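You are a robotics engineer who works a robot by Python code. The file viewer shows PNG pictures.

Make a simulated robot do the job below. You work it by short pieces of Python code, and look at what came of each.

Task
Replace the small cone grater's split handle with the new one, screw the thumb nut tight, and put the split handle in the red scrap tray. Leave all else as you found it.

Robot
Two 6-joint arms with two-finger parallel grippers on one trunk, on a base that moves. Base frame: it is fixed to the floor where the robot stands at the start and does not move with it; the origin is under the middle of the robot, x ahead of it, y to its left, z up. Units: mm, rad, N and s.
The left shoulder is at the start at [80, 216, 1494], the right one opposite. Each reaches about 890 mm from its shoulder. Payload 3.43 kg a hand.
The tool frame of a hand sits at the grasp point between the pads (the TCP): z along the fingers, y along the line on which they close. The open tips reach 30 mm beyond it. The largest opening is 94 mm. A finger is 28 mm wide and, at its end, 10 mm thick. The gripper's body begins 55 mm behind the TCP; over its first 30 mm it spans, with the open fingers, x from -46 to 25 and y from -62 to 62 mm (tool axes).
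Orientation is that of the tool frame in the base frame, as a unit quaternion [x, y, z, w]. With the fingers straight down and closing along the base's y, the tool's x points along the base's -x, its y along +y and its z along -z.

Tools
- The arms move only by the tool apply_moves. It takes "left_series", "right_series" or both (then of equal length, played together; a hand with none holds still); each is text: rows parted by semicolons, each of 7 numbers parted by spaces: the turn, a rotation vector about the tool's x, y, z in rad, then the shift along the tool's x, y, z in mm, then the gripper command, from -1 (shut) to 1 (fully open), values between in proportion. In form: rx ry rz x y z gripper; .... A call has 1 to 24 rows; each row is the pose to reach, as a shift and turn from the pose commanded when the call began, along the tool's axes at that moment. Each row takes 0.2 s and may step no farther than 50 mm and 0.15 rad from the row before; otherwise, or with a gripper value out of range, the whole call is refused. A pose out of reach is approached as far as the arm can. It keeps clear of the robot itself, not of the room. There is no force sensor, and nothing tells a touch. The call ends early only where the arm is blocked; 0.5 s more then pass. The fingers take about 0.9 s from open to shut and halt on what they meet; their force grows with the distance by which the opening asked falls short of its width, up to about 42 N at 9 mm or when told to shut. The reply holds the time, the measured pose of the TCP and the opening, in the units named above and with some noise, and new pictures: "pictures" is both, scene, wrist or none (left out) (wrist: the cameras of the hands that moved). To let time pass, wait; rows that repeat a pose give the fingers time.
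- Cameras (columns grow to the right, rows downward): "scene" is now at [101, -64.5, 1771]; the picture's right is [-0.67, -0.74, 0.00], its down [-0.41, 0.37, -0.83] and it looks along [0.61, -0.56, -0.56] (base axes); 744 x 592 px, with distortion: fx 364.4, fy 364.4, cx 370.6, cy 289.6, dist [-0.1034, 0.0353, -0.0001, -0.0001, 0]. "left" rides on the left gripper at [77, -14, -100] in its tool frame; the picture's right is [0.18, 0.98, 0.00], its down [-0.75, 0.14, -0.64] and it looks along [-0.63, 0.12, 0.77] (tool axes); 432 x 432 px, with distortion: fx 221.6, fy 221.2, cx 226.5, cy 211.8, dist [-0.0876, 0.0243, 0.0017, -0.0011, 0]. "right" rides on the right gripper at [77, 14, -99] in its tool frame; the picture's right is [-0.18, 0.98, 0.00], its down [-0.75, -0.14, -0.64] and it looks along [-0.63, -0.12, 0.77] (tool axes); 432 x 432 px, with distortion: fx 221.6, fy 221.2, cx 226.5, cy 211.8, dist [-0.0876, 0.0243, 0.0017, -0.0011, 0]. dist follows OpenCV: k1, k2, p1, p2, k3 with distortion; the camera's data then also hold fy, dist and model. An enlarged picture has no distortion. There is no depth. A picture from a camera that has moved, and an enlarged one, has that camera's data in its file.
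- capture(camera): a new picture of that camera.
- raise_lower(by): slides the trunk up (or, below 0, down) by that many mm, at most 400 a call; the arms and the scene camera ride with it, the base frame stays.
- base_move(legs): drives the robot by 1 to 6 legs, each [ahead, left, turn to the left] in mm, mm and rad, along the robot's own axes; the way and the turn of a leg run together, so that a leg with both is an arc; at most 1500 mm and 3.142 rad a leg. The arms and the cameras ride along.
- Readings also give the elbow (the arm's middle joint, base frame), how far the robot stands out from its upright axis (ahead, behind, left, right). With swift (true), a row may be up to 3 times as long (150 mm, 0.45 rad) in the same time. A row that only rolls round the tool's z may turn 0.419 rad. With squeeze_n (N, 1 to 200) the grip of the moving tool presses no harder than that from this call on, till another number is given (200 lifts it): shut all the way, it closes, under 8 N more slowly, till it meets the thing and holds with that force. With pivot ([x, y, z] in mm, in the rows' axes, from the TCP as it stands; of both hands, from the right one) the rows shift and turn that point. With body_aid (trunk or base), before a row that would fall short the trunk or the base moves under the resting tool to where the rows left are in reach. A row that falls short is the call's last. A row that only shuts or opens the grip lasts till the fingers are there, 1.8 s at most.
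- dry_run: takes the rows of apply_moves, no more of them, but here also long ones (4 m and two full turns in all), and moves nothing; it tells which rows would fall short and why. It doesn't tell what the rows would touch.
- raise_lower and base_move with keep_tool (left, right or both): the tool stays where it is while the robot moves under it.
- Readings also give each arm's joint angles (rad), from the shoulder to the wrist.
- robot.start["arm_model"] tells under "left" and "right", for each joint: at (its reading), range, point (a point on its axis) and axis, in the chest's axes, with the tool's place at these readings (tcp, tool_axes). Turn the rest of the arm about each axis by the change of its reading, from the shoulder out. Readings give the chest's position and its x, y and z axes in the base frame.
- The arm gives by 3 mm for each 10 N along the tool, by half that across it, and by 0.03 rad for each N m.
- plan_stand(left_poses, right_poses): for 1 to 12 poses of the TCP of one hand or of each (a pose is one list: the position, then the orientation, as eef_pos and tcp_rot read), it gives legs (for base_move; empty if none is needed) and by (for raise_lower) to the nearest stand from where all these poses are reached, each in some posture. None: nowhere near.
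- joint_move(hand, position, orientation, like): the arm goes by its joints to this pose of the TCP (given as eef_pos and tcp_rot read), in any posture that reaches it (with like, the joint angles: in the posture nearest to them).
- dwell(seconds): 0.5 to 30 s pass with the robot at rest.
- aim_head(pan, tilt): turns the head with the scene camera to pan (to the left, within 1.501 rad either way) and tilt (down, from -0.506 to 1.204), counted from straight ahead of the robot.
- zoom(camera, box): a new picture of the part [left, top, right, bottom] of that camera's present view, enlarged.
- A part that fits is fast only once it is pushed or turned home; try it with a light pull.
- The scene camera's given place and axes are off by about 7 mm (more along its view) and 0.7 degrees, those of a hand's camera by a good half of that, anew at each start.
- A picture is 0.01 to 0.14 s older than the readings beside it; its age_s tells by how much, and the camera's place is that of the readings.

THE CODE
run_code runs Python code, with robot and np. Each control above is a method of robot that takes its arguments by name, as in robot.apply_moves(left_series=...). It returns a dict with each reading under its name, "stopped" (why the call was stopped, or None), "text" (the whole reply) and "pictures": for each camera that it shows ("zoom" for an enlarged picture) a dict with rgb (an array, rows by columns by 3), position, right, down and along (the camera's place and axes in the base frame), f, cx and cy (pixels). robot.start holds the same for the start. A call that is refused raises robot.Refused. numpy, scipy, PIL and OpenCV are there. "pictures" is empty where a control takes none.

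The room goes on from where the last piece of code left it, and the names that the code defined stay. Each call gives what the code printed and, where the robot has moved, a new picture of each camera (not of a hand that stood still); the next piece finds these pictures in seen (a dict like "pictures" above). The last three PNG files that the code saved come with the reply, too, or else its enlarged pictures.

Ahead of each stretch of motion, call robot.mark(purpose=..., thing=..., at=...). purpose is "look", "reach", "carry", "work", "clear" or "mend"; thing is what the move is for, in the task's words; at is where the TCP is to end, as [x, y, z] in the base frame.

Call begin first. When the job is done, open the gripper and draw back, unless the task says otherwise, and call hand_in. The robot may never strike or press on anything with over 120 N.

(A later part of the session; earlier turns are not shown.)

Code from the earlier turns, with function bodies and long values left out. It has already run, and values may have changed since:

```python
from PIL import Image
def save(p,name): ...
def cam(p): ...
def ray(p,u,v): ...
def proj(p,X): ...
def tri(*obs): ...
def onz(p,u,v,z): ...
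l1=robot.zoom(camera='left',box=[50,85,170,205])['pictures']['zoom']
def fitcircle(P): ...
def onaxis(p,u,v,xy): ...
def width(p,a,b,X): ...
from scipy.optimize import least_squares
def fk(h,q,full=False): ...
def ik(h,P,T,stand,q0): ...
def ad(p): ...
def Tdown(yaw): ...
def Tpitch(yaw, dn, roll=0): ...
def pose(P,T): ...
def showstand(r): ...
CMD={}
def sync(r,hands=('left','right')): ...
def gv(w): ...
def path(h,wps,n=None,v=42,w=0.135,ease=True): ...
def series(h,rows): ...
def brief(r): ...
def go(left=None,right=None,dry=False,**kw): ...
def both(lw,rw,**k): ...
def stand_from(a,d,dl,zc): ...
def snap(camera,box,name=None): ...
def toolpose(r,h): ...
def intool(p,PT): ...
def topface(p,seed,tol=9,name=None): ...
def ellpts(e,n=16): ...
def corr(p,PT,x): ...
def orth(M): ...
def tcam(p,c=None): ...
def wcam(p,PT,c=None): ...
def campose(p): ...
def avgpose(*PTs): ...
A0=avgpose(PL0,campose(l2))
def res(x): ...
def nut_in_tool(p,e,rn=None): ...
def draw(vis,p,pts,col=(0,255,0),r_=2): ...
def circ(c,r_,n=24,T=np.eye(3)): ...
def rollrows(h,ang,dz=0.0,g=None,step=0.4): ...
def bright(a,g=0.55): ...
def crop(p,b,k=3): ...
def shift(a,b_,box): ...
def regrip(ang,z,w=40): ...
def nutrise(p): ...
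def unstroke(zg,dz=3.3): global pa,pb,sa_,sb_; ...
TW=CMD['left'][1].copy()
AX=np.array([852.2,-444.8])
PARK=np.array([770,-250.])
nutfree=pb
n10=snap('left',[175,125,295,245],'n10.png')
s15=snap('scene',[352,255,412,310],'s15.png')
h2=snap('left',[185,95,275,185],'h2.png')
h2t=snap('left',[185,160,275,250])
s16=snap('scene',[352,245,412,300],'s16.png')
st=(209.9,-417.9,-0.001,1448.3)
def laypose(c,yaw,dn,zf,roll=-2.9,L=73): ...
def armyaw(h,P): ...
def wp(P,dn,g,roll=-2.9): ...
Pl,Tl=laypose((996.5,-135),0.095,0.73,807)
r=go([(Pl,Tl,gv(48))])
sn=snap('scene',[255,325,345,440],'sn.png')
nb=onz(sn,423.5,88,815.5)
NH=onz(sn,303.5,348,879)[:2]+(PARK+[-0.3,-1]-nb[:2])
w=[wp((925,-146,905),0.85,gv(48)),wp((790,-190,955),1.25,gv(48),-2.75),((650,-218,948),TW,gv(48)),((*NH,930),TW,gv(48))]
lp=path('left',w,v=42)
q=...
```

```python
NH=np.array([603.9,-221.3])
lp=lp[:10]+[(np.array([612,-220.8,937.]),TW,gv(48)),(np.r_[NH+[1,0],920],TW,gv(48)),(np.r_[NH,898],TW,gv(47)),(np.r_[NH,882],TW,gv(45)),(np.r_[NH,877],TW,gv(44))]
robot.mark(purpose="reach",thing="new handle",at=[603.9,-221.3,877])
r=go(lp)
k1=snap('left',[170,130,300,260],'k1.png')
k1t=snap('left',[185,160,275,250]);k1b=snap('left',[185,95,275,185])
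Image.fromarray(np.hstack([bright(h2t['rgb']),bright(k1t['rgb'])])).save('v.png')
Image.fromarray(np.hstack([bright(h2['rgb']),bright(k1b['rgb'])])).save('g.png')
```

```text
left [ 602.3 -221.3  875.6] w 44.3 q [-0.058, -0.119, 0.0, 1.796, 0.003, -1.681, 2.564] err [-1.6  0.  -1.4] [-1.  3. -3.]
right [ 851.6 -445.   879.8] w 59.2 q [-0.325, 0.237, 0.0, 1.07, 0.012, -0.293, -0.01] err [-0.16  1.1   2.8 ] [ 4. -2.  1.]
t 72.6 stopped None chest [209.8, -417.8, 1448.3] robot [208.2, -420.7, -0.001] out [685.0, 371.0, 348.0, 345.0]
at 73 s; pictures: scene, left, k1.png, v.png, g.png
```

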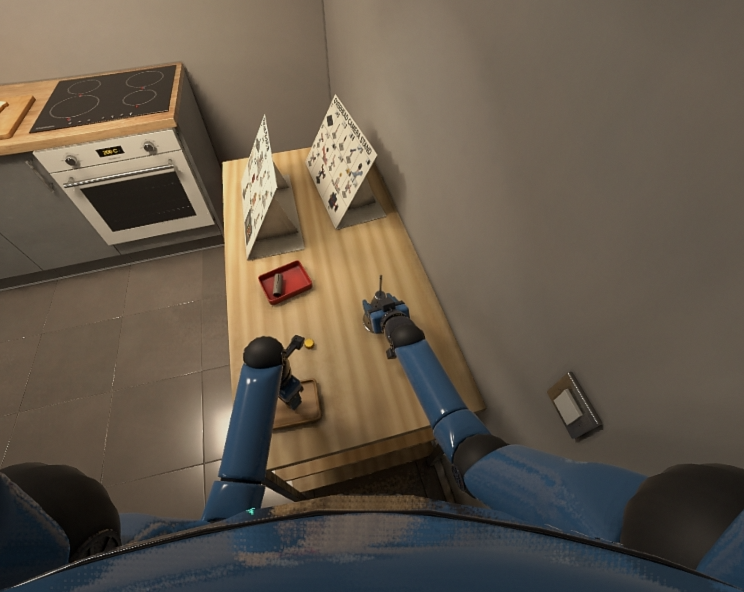

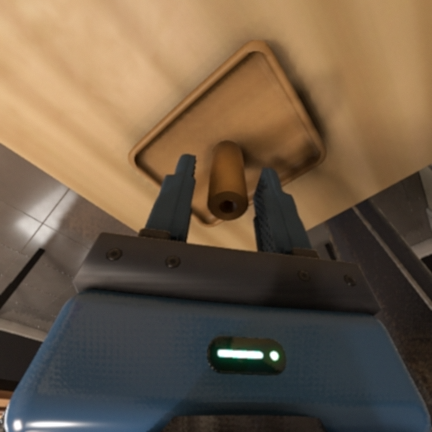

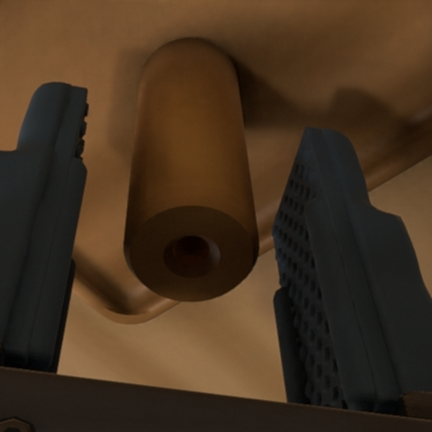

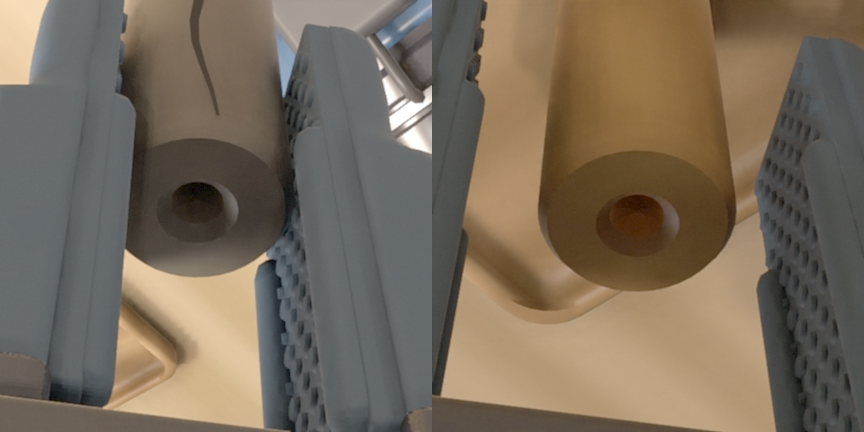

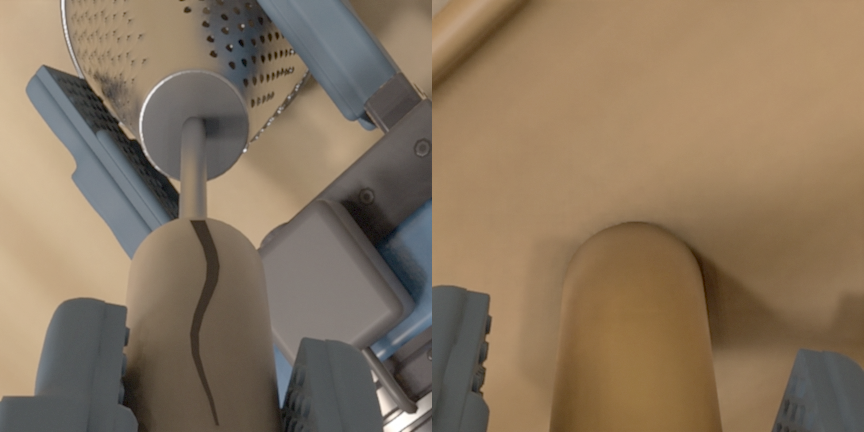

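```python
def handle_in_tool(pt,pb_,hole,low,L=74,rb=12.0):
    qt,qb=tcam(pt),tcam(pb_)
    def f(x):
        c=proj(qt,x)[0];ring=proj(qb,circ([x[0],x[1],x[2]+L],rb,360));k=ring[:,1].argmin()
        return [c[0]-hole[0],c[1]-hole[1],ring[k,1]-low]
    s=least_squares(f,[0,0,0]);return s.x
old=handle_in_tool(h2t,h2,(198,212),217);new=handle_in_tool(k1t,k1b,(205.5,225.5),221);print(old,new)
for z in(-2,0,2,-4): print(z,onz(tcam(h2t),198,212,z),onz(tcam(k1t),205.5,225.5,z),
   fitcircle([onz(tcam(h2t),u,v,z) for u,v in[(198,139),(150,154),(250,157),(282,210),(200,276),(145,262),(255,259)]]),
   fitcircle([onz(tcam(k1t),u-432,v,z) for u,v in[(637,150),(575,169),(700,170),(548,222),(728,222),(637,291),(575,271),(700,272)]]))
```

```text
[-1.75  0.34  2.9 ] [-0.82  1.14 -0.85]
-2 [ 2.02 -0.37 -2.  ] [ 0.09  0.96 -2.  ] (array([ 1.98, -0.47]), np.float64(10.598800271195714), np.float64(0.3188666412947043)) (array([0.27, 0.96]), np.float64(11.298933891094673), np.float64(0.11050541696982741))
0 [ 0.48 -0.08  0.  ] [-1.49  1.28 -0.  ] (array([ 0.44, -0.18]), np.float64(10.804781970124425), np.float64(0.32506363442835706)) (array([-1.31,  1.28]), np.float64(11.518522291613548), np.float64(0.11265302735458782))
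2 [-1.06  0.21  2.  ] [-3.07  1.59  2.  ] (array([-1.11,  0.11]), np.float64(11.010763669053134), np.float64(0.3312606275620116)) (array([-2.88,  1.59]), np.float64(11.738110692132418), np.float64(0.11480063773931626))
-4 [ 3.56 -0.66 -4.  ] [ 1.66  0.64 -4.  ] (array([ 3.52, -0.75]), np.float64(10.392818572267), np.float64(0.31266964816104803)) (array([1.84, 0.64]), np.float64(11.079345490575806), np.float64(0.10835780658508831))
at 73 s; pictures: none, as the robot has not moved
```

```python
Pg=CMD['left'][0]+TW@np.array([0,1.0,0.0])
r=go([(Pg,TW,gv(36)),(Pg,TW,-1)])
k2t=snap('left',[185,160,275,250]);k2b=snap('left',[185,95,275,185])
Image.fromarray(np.hstack([bright(h2t['rgb']),bright(k2t['rgb'])])).save('v.png')
Image.fromarray(np.hstack([bright(h2['rgb']),bright(k2b['rgb'])])).save('g.png')
w=[(Pg+[3,0,26],TW,-1),((715,-245,965),TW,-1),((828,-315,1058),TW,-1),((855,-395,1094),TW,-1),((*AX,1091),TW,-1)]
lp=path('left',w,v=40);print(len(lp))
q=np.array(r['left_joint angles'])
for P,T,g in lp:
    q,e=ik('left',P,T,st,q);print(P,q,round(e,1))
_=go(lp,dry=True)
```

```text
left [ 601.8 -221.7  876.3] w 24.2 q [-0.059, -0.122, 0.0, 1.798, 0.003, -1.676, 2.566] err [-1.51  0.41 -0.7 ] [-0.  0. -3.]
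right [ 851.6 -445.   879.8] w 59.2 q [-0.325, 0.237, 0.0, 1.07, 0.012, -0.293, -0.01] err [-0.16  1.1   2.8 ] [ 4. -2.  1.]
t 73.6 stopped None chest [209.8, -417.8, 1448.3] robot [208.2, -420.7, -0.001] out [685.0, 371.0, 348.0, 345.0]
14
[ 604.21 -222.11  890.97] [-0.06 -0.11  0.    1.84 -0.   -1.72  2.57] 0.0
[ 612.13 -222.71  913.81] [-0.06 -0.09  0.    1.88 -0.   -1.8   2.57] 0.0
[ 641.7  -227.75  932.9 ] [-0.07  0.    0.    1.85 -0.   -1.85  2.58] 0.0
[ 681.68 -236.11  948.7 ] [-0.09  0.12  0.    1.76  0.   -1.88  2.6 ] 0.0
[ 716.93 -245.63  966.32] [-0.1   0.22  0.    1.68  0.   -1.9   2.61] 0.0
[ 746.91 -256.98  987.81] [-0.12  0.32  0.    1.61  0.   -1.93  2.63] 0.0
[ 776.59 -271.58 1010.87] [-0.14  0.42  0.    1.52  0.   -1.95  2.65] 0.0
[ 803.25 -289.23 1033.52] [-0.17  0.52  0.    1.44  0.   -1.96  2.68] 0.0
[ 824.16 -309.72 1053.75] [-0.2   0.61  0.    1.35  0.   -1.96  2.71] 0.0
[ 839.67 -335.88 1072.57] [-0.24  0.68  0.    1.28  0.   -1.96  2.75] 0.0
[ 851.97 -370.6  1089.58] [-0.29  0.76  0.    1.18  0.   -1.95  2.8 ] 0.0
[ 854.96 -406.72 1093.96] [-0.35  0.82  0.    1.1   0.   -1.91  2.86] 0.0
[ 853.6  -434.17 1092.5 ] [-0.39  0.85  0.    1.03  0.   -1.88  2.9 ] 0.0
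[ 852.2 -444.8 1091. ] [-0.41  0.86  0.    1.01  0.   -1.87  2.92] 0.0
every row is in reach
at 74 s; pictures: scene, left, v.png, g.png
```

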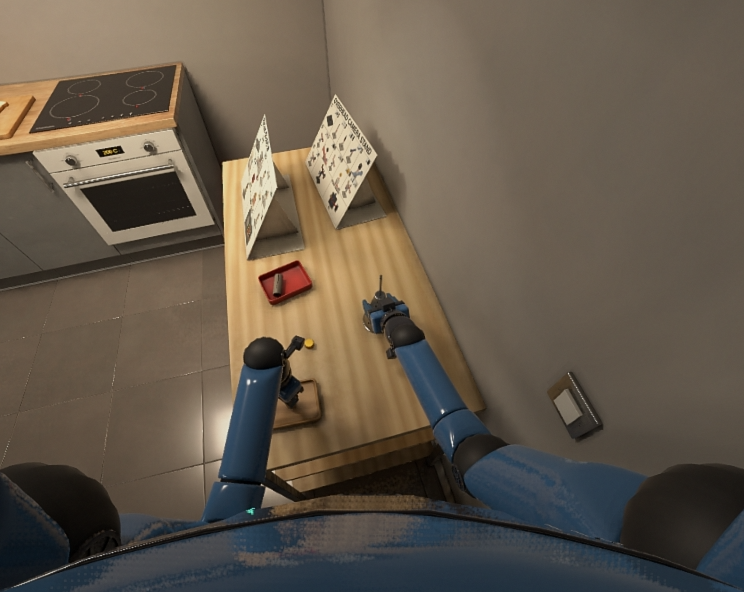

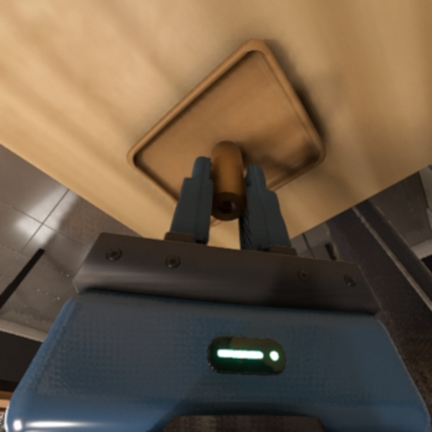

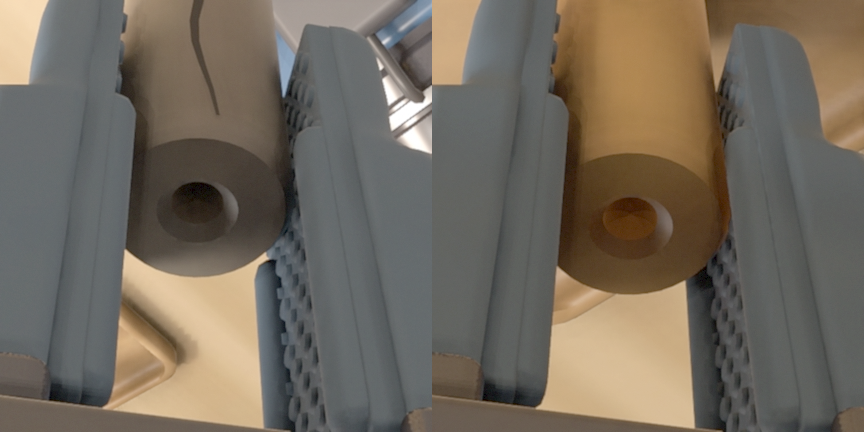

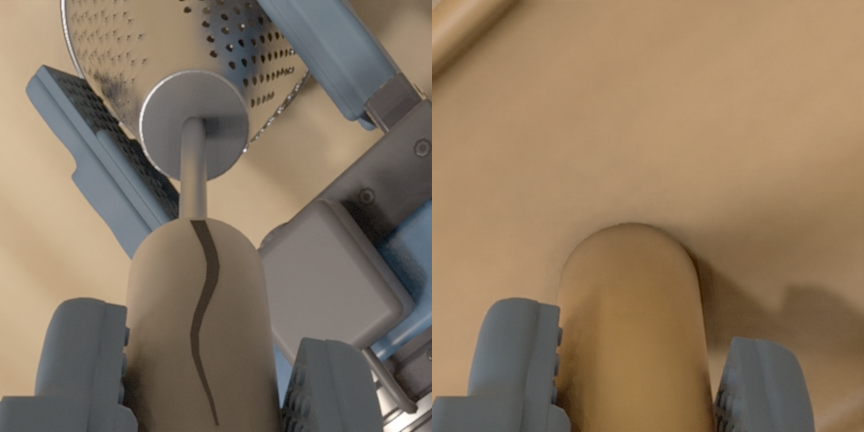

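```python
lp[-1]=(np.r_[AX,1090],TW,-1)
robot.mark(purpose="carry",thing="new handle",at=[852.2,-444.8,997])
r=go(lp)
k3t=snap('left',[185,160,275,250]);k3b=snap('left',[185,95,275,185])
s17=snap('scene',[352,245,412,300])
Image.fromarray(np.hstack([bright(h2['rgb']),bright(k3b['rgb']),bright(k3t['rgb'])])).save('v.png')
Image.fromarray(np.hstack([crop(s16,(280,40,440,590),2),crop(s17,(280,40,440,590),2)])).save('g.png')
```

```text
left [ 850.  -444.8 1091.3] w 24.2 q [-0.407, 0.85, 0.0, 1.021, 0.002, -1.869, 2.915] err [-2.2  0.   1.3] [-0.  0. -3.]
right [ 851.6 -445.   879.9] w 59.2 q [-0.325, 0.237, 0.0, 1.072, 0.012, -0.293, -0.012] err [-0.16  1.1   2.9 ] [ 3. -3.  3.]
t 76.8 stopped None chest [209.9, -417.9, 1448.3] robot [208.2, -420.7, -0.001] out [738.0, 371.0, 348.0, 345.0]
at 77 s; pictures: scene, left, v.png, g.png
```

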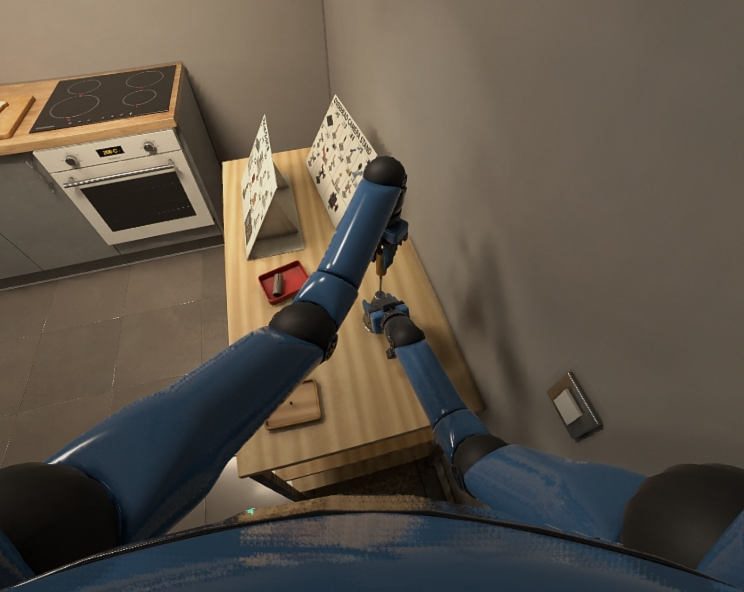

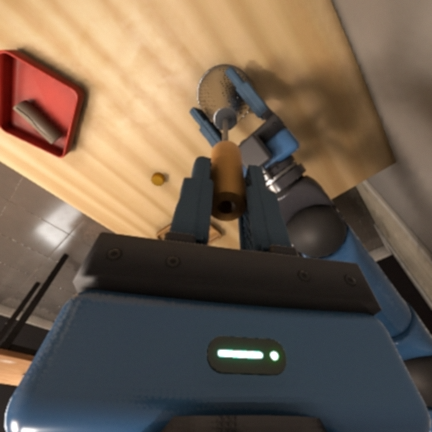

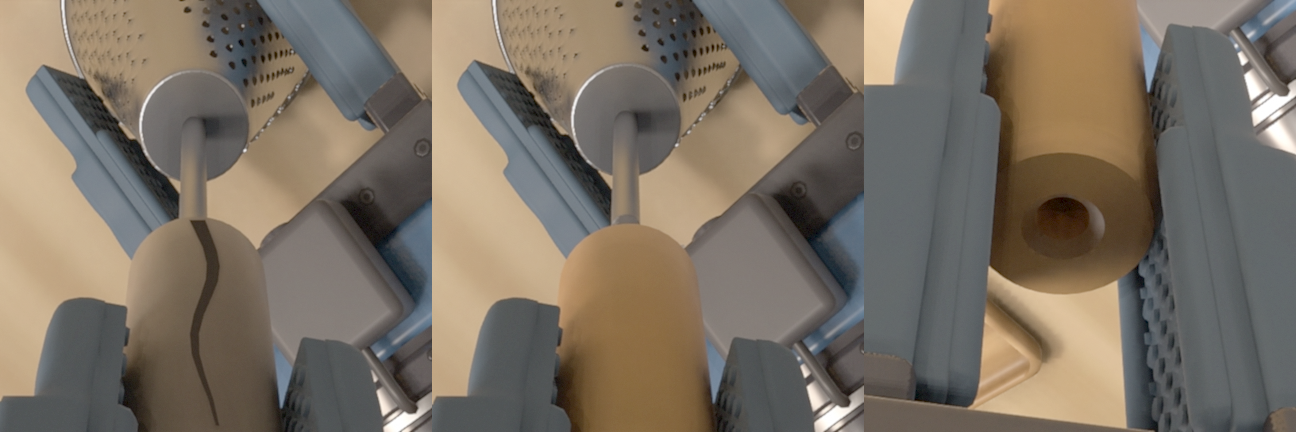

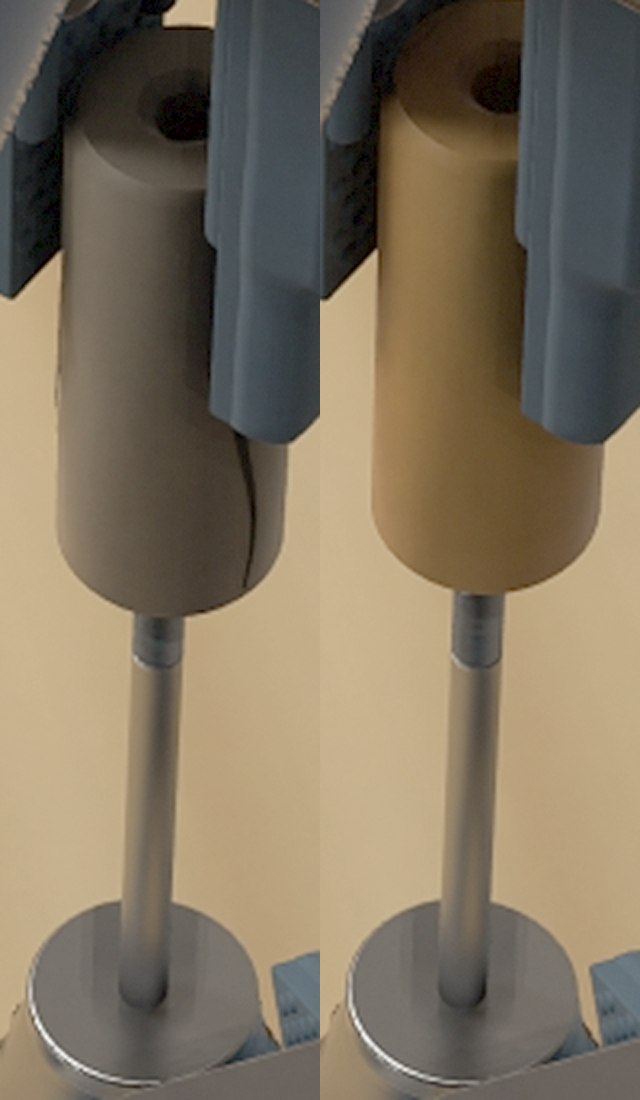

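```python
AH=AX+[0.4,0.55]
robot.mark(purpose="work",thing="new handle",at=[852.6,-444.3,994])
r=go([(np.r_[AH,z],TW,-1) for z in(1085,1079,1074,1069,1065)])
if not r['stopped'] and r['left_eef_pos'][2]<1068.5:
    r=go([(np.r_[AH,z],TW,-1) for z in(1057,1042,1026,1012,1002,997,994)])
k4=snap('left',[170,130,300,260],'k4.png')
s18=snap('scene',[352,255,412,310])
Image.fromarray(np.hstack([crop(s15,(280,190,440,500),3),crop(s18,(280,190,440,500),3)])).save('g.png')
```

```text
left [ 851.3 -443.6 1065.7] w 24.2 q [-0.407, 0.833, 0.0, 0.976, 0.002, -1.805, 2.913] err [-1.3   0.65  0.7 ] [-5. -3. -3.]
right [ 851.6 -445.   879.9] w 59.2 q [-0.325, 0.237, 0.0, 1.072, 0.01, -0.293, -0.009] err [-0.16  1.1   2.9 ] [ 4. -5.  1.]
t 78.2 stopped None chest [210.0, -417.8, 1448.3] robot [208.2, -420.7, -0.001] out [737.0, 371.0, 348.0, 345.0]
left [ 850.9 -443.6  996.3] w 24.2 q [-0.407, 0.831, 0.0, 0.759, 0.002, -1.588, 2.913] err [-1.7   0.65  2.3 ] [-3. -1. -1.]
right [ 851.5 -445.1  879.9] w 59.2 q [-0.325, 0.237, 0.0, 1.07, 0.01, -0.293, -0.009] err [-0.26  1.    2.9 ] [ 4. -5.  1.]
t 80.0 stopped None chest [209.7, -417.8, 1448.4] robot [208.2, -420.7, -0.001] out [738.0, 371.0, 348.0, 345.0]
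at 80 s; pictures: scene, left, k4.png, g.png
```

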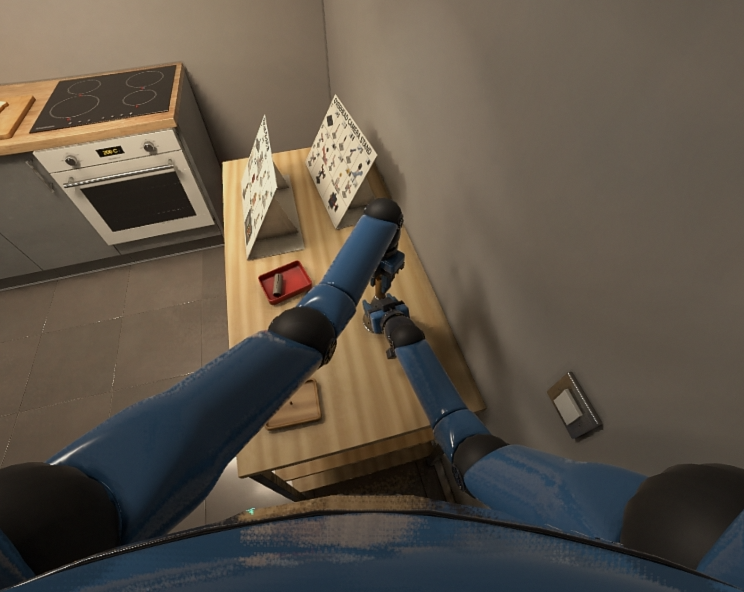

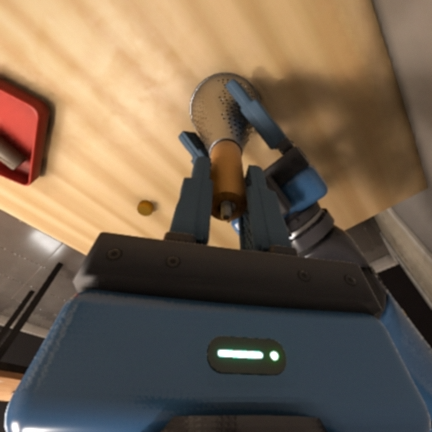

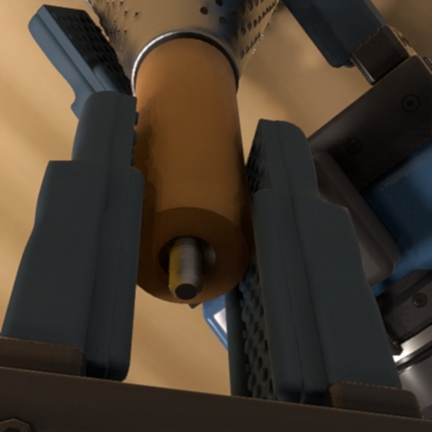

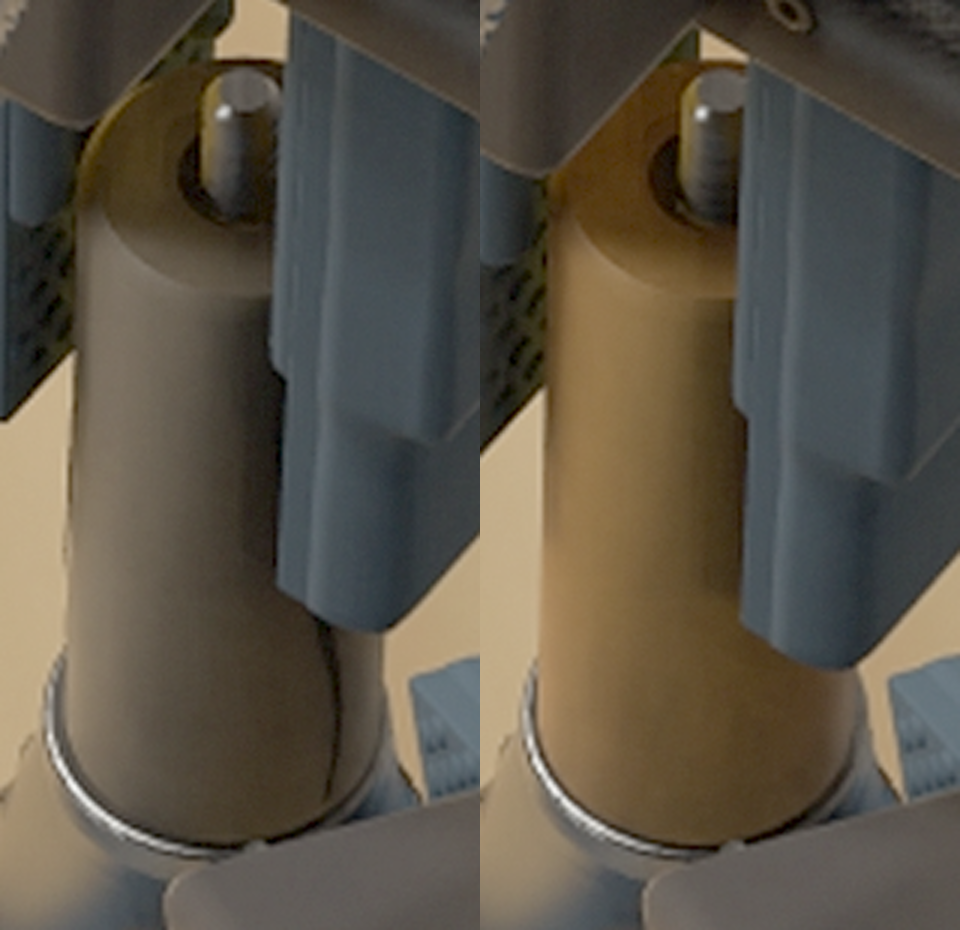

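```python
robot.mark(purpose="clear",thing="new handle",at=[852.6,-444.3,1052])
g46=gv(46)
P0=CMD['left'][0]
rows=[(P0,TW,g46)]+[(np.array(p,float),TW,g46) for p in [(*AH,1006),(*AH,1032),(851.5,-441.5,1054),(843,-421,1060)]]
rest=[(np.array(p,float),TW,g46) for p in [(828.8,-386.8,1052.5),(815.4,-354.7,1038),(802.7,-324,1013),(791.6,-297.3,982.3),(783,-277.8,950.8),(775.5,-261.7,915.6),(770.8,-251.8,880),(770,-250.3,853),(770,-250.3,839),(770,-250.3,833.5)]]
_=go(rows+rest,dry=True)
robot.mark(purpose="reach",thing="thumb nut",at=[770,-250.3,833.5])
r=go(rows+rest)
m1=snap('left',[175,125,295,245])
s19=snap('scene',[352,255,412,310],'s19.png')
Image.fromarray(np.hstack([bright(n10['rgb']),bright(m1['rgb']),bright(nutfree['rgb'])])).save('v.png')
for p in(n10,m1):
    e,v=topface(p,(185,222),tol=7);print(e,nut_in_tool(p,e))
```

```text
every row is in reach
left [ 770.1 -250.8  833.4] w 46.0 q [-0.098, 0.401, 0.0, 0.997, 0.002, -1.396, 2.606] err [ 0.1 -0.5 -0.1] [-5. -3. -1.]
right [ 851.5 -445.1  879.9] w 59.2 q [-0.325, 0.237, 0.0, 1.072, 0.012, -0.295, -0.01] err [-0.26  1.    2.9 ] [ 3. -2.  2.]
t 83.9 stopped None chest [209.8, -417.8, 1448.3] robot [208.1, -420.7, -0.001] out [685.0, 371.0, 348.0, 345.0]
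((191.56277465820312, 216.57371520996094), (62.21222686767578, 119.9972915649414), 118.9248275756836) [-12.01   4.14  41.11]
((187.7521514892578, 215.56385803222656), (57.78245162963867, 128.5937042236328), 115.47445678710938) [-9.13  2.73 36.79]
at 84 s; pictures: scene, left, s19.png, v.png
```

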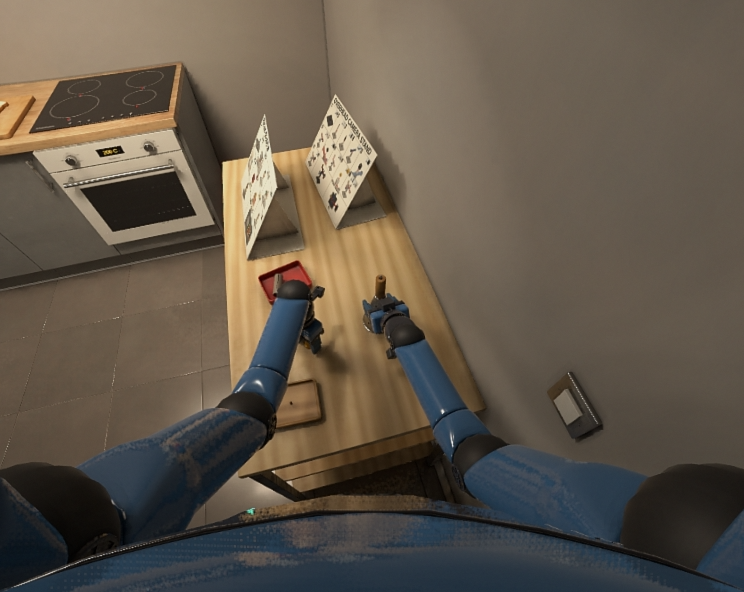

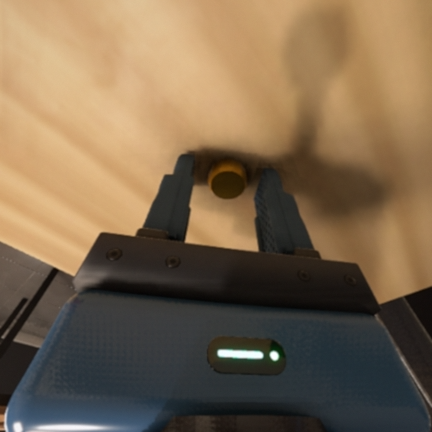

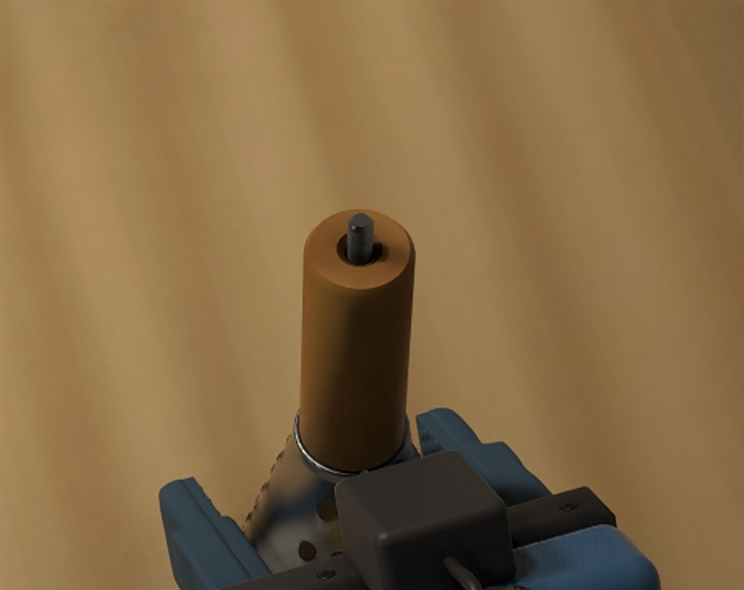

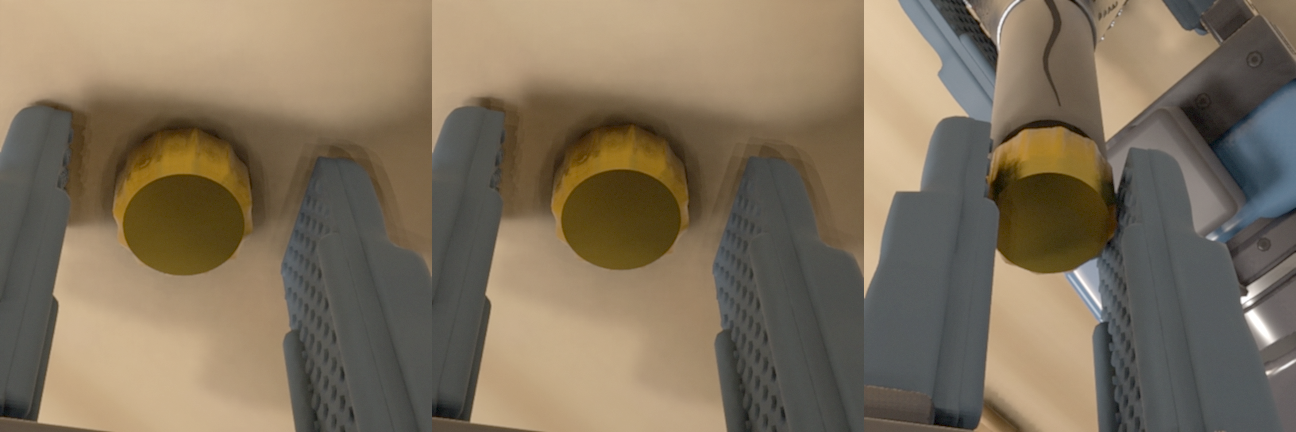

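```python
P0=CMD['left'][0]
r=go([(P0,TW,-1)])
m2=snap('left',[175,125,295,245])
if 24<r['left_gripper_width']<28:
    rows=[(np.array(p,float),TW,-1) for p in [(770,-250.3,846),(770.5,-251.2,877),(775.5,-261.7,915.6),(783,-277.8,950.8),(791.6,-297.3,982.3),(802.7,-324,1013),(815.4,-354.7,1038),(828.8,-386.8,1054),(842,-419,1060),(850.5,-440,1057),(*AX,1050),(*AX,1046)]]
    robot.mark(purpose="carry",thing="thumb nut",at=[852.2,-444.8,1036])
    r=go(rows)
m3=snap('left',[175,125,295,245]);s20=snap('scene',[352,255,412,310])
Image.fromarray(np.hstack([bright(m2['rgb']),bright(m3['rgb']),bright(nutfree['rgb'])])).save('v.png')
Image.fromarray(np.hstack([crop(sb_,(290,100,430,340),4),crop(s20,(290,100,430,340),4)])).save('g.png')
```

```text
left [ 770.2 -251.2  834.2] w 25.3 q [-0.099, 0.398, 0.0, 1.0, 0.002, -1.396, 2.606] err [ 0.2 -0.9  0.7] [-4. -5. -3.]
right [ 851.5 -445.1  879.9] w 59.2 q [-0.325, 0.237, 0.0, 1.072, 0.012, -0.295, -0.01] err [-0.26  1.    2.9 ] [ 5. -3.  4.]
t 85.1 stopped None chest [209.8, -417.8, 1448.3] robot [208.2, -420.7, -0.001] out [685.0, 371.0, 348.0, 345.0]
left [ 849.9 -444.6 1045.5] w 25.3 q [-0.407, 0.824, 0.0, 0.932, 0.002, -1.752, 2.915] err [-2.3  0.2 -0.5] [-4. -5. -3.]
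right [ 851.6 -445.   879.9] w 59.2 q [-0.325, 0.237, 0.0, 1.072, 0.014, -0.293, -0.012] err [-0.16  1.1   2.9 ] [ 5. -3.  4.]
t 88.0 stopped None chest [209.8, -417.8, 1448.3] robot [208.1, -420.7, -0.001] out [737.0, 371.0, 348.0, 345.0]
at 88 s; pictures: scene, left, v.png, g.png
```

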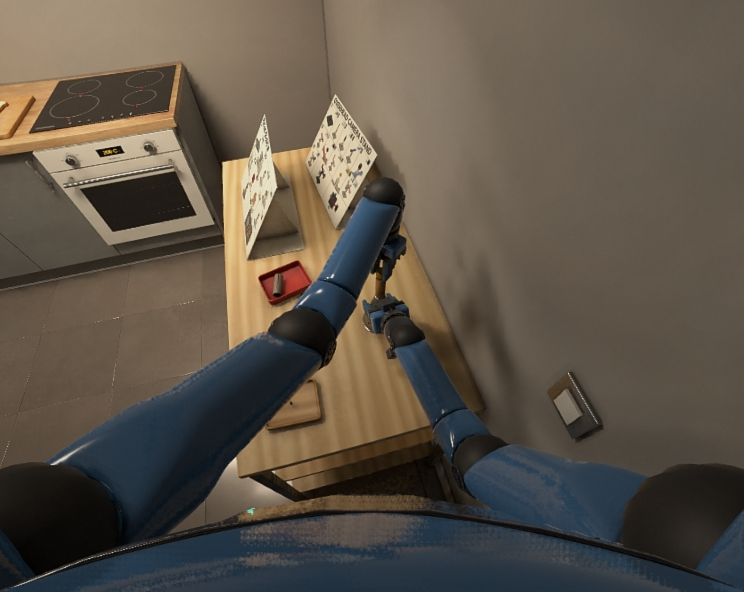

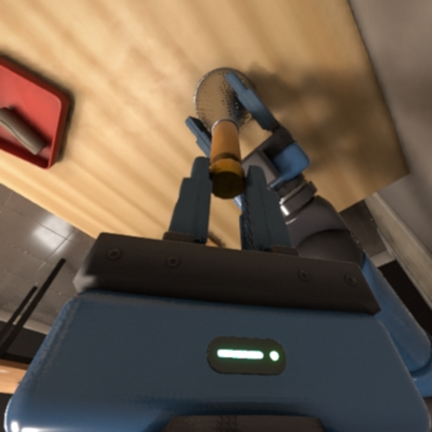

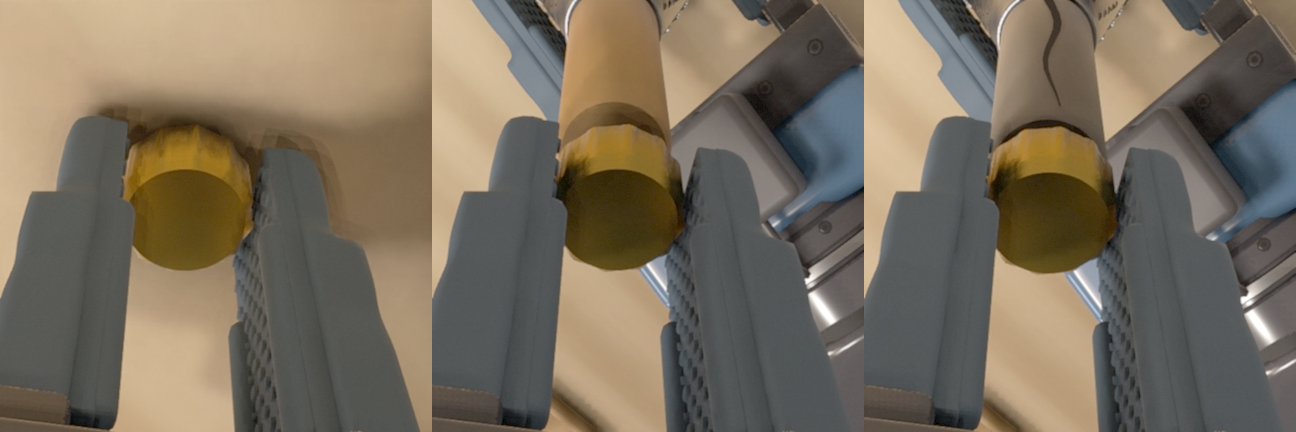

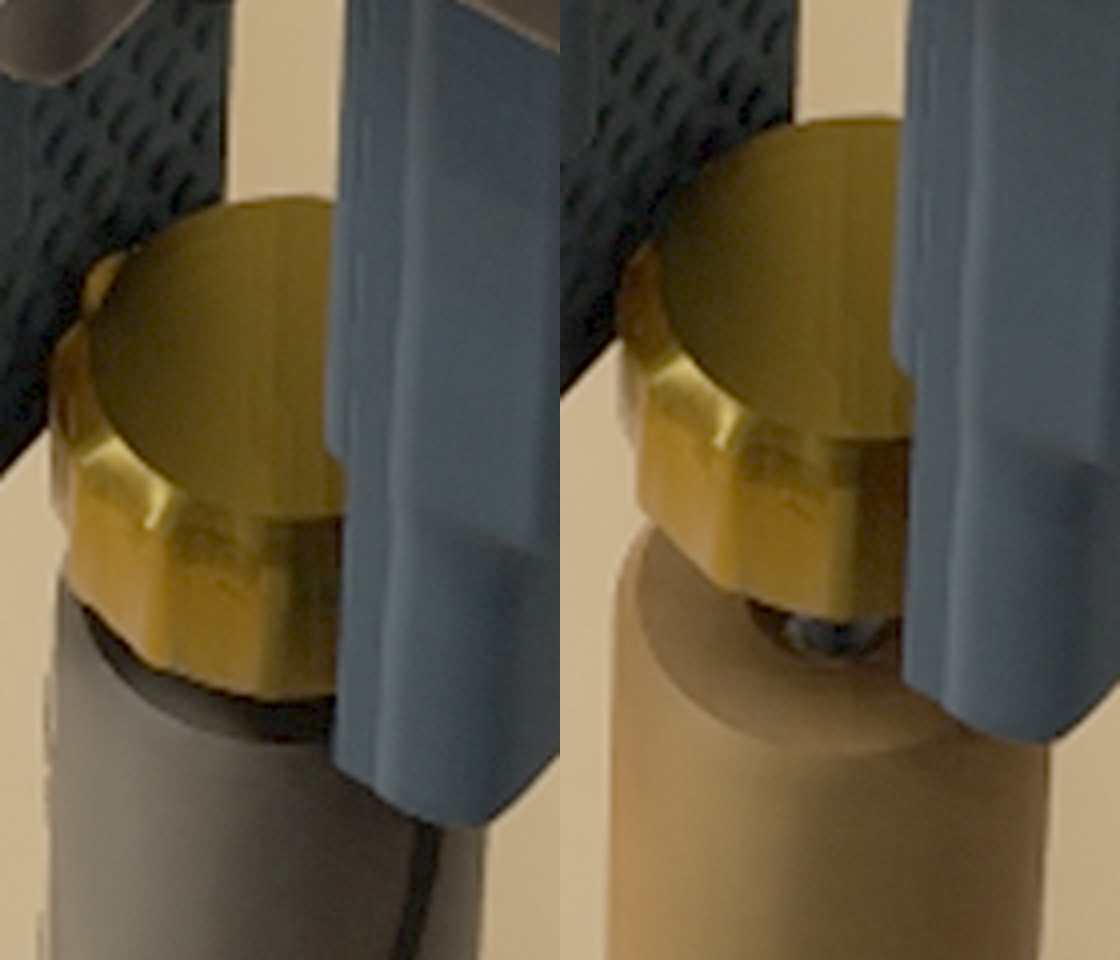

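```python
AN=AX+[0.2,0.4]
robot.mark(purpose="work",thing="thumb nut",at=[852.4,-444.4,1033.5])
r=go([(np.r_[AN,z],TW,-1) for z in(1042,1038,1036,1034.5)])
s21=snap('scene',[352,255,412,310]);m4=snap('left',[175,125,295,245]);print('rise',nutrise(s21))
if nutrise(s21)[0]<7:
    r=go(rollrows('left',5.75,dz=-1.2))
s22=snap('scene',[352,255,412,310]);m5=snap('left',[175,125,295,245]);print('rise',nutrise(s22))
Image.fromarray(np.hstack([crop(m4,(110,100,270,290),3),crop(m5,(110,100,270,290),3)])).save('v.png')
Image.fromarray(np.hstack([crop(s21,(290,120,430,320),4),crop(s22,(290,120,430,320),4)])).save('g.png')
```

```text
left [ 850.7 -443.7 1036.3] w 25.3 q [-0.405, 0.824, 0.0, 0.901, 0.002, -1.721, 2.913] err [-1.7  0.7  1.8] [-5. -3. -3.]
right [ 851.4 -445.2  879.9] w 59.2 q [-0.323, 0.239, 0.0, 1.07, 0.014, -0.293, -0.012] err [-0.36  0.9   2.9 ] [ 5. -3.  4.]
t 89.0 stopped None chest [209.3, -417.8, 1448.4] robot [208.2, -420.7, -0.001] out [737.0, 371.0, 348.0, 345.0]
rise (4.3, (-1.2, 2.6))
left [ 850.2 -443.6 1036.1] w 25.3 q [-0.407, 0.827, 0.0, 0.888, 0.0, -1.717, -2.836] err [-2.2  0.8  2.8] [-0.  0. -2.]
right [ 851.4 -445.2  879.9] w 59.2 q [-0.323, 0.239, 0.0, 1.068, 0.01, -0.293, -0.009] err [-0.36  0.9   2.9 ] [ 5. -3.  4.]
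t 92.6 stopped None chest [208.5, -418.1, 1447.4] robot [208.2, -420.7, -0.001] out [745.0, 371.0, 348.0, 345.0]
rise (3.36, (-1.2, 2.2))
at 93 s; pictures: scene, left, v.png, g.png
```

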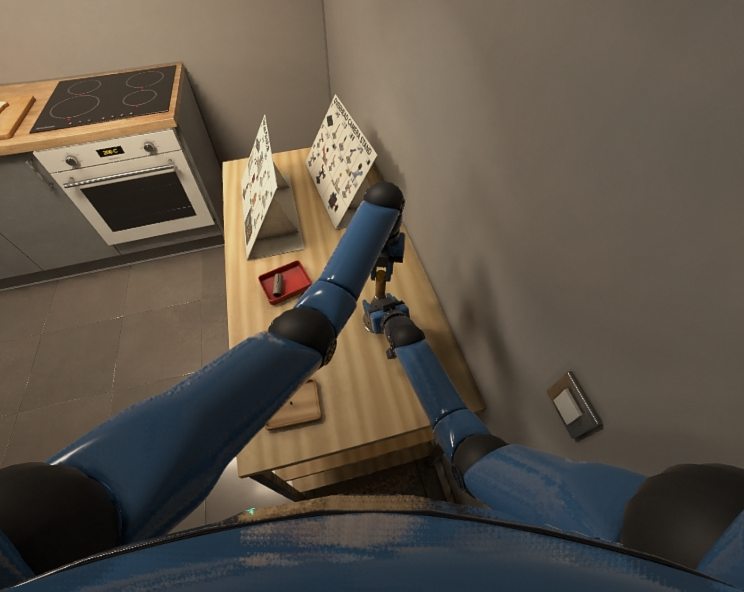

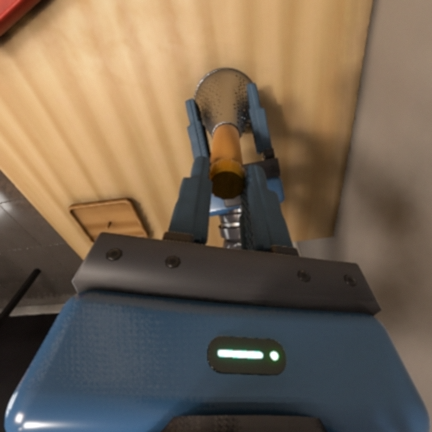

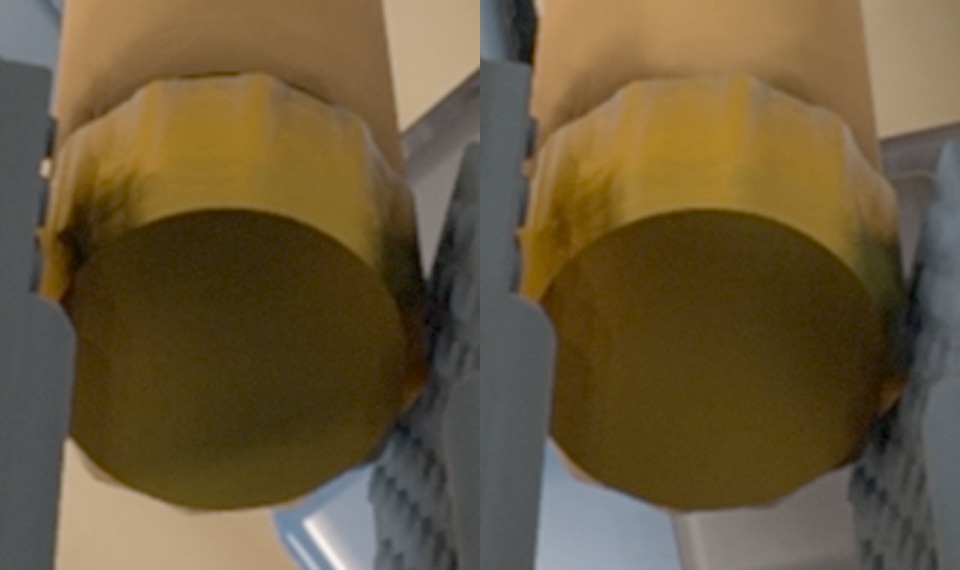

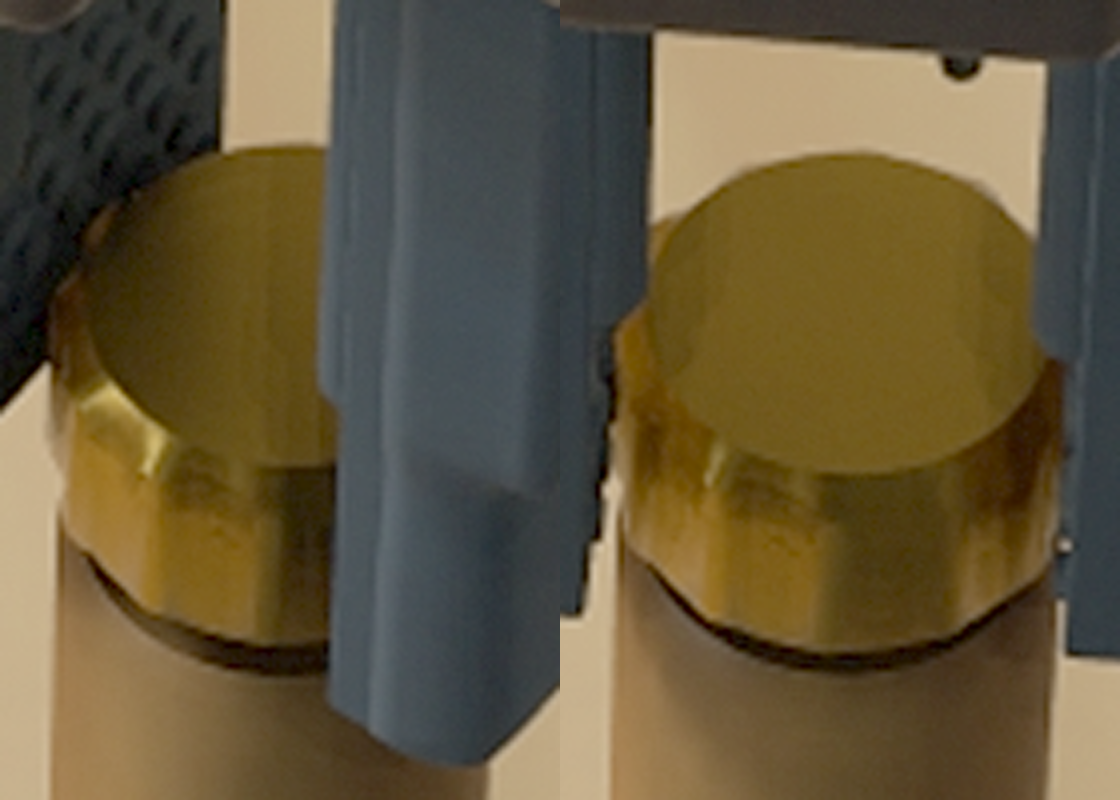

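```python
def instroke(rise,ang=5.75):
    global pa,pb,sa_,sb_
    r=go(regrip(-5.75,1031.6+rise-0.3))
    pa=snap('left',[175,125,295,245]);sa_=snap('scene',[352,255,412,310])
    if not r['stopped'] and 24<r['left_gripper_width']<28:
        r=go(rollrows('left',ang,dz=-1.25*ang/5.75))
    pb=snap('left',[175,125,295,245]);sb_=snap('scene',[352,255,412,310])
    Image.fromarray(np.hstack([crop(pa,(110,100,270,290),3),crop(pb,(110,100,270,290),3)])).save('v.png')
    Image.fromarray(np.hstack([crop(sa_,(290,120,430,320),4),crop(sb_,(290,120,430,320),4)])).save('g.png')
    print('rise',nutrise(sa_),nutrise(sb_));return r,nutrise(sb_)[0]
robot.mark(purpose="work",thing="thumb nut",at=[852.4,-444.4,1032.5])
r,h=instroke(3.36)
if not r['stopped'] and 2.0<h<2.9: r,h=instroke(h)
```

```text
left [ 850.8 -443.5 1034.6] w 25.3 q [-0.405, 0.827, 0.0, 0.89, 0.005, -1.716, 2.918] err [-1.6   0.9  -0.06] [-4.  1.  3.]
right [ 851.6 -445.1  879.9] w 59.2 q [-0.325, 0.237, 0.0, 1.072, 0.01, -0.293, -0.009] err [-0.16  1.    2.9 ] [ 4. -5.  1.]
t 97.5 stopped None chest [210.7, -418.6, 1448.3] robot [208.2, -420.7, -0.001] out [738.0, 371.0, 348.0, 345.0]
left [ 852.  -443.7 1033.2] w 25.3 q [-0.407, 0.827, 0.0, 0.883, 0.0, -1.71, -2.836] err [-0.4   0.7  -0.21] [-0.  0. -2.]
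right [ 851.6 -445.2  879.9] w 59.2 q [-0.325, 0.239, 0.0, 1.07, 0.01, -0.293, -0.009] err [-0.16  0.9   2.9 ] [ 4. -2.  1.]
t 101.1 stopped None chest [210.2, -418.6, 1448.3] robot [208.1, -420.7, -0.001] out [746.0, 371.0, 348.0, 345.0]
rise (3.35, (-1.2, 2.2)) (2.68, (-0.7, 2.4))
left [ 852.1 -443.5 1033.4] w 25.4 q [-0.405, 0.824, 0.0, 0.894, 0.003, -1.714, 2.916] err [-0.3   0.9  -0.58] [-5. -3. -1.]
right [ 851.6 -445.1  879.9] w 59.2 q [-0.325, 0.237, 0.0, 1.072, 0.012, -0.293, -0.01] err [-0.16  1.    2.9 ] [ 3. -5.  2.]
t 106.0 stopped None chest [210.8, -418.7, 1448.3] robot [208.2, -420.7, -0.001] out [738.0, 371.0, 348.0, 345.0]
left [ 850.9 -443.8 1033.1] w 25.3 q [-0.407, 0.824, 0.0, 0.892, 0.0, -1.712, -2.838] err [-1.5   0.6   0.37] [-2.  0. -8.]
right [ 851.5 -445.1  880. ] w 59.2 q [-0.325, 0.237, 0.0, 1.073, 0.005, -0.293, -0.003] err [-0.26  1.    3.  ] [ 3. -5.  2.]
t 109.7 stopped None chest [210.9, -418.7, 1448.3] robot [208.2, -420.7, -0.001] out [745.0, 371.0, 348.0, 345.0]
rise (2.51, (-1.4, 2.1)) (1.45, (-1.6, 3.1))
at 110 s; pictures: scene, v.png, g.png
```

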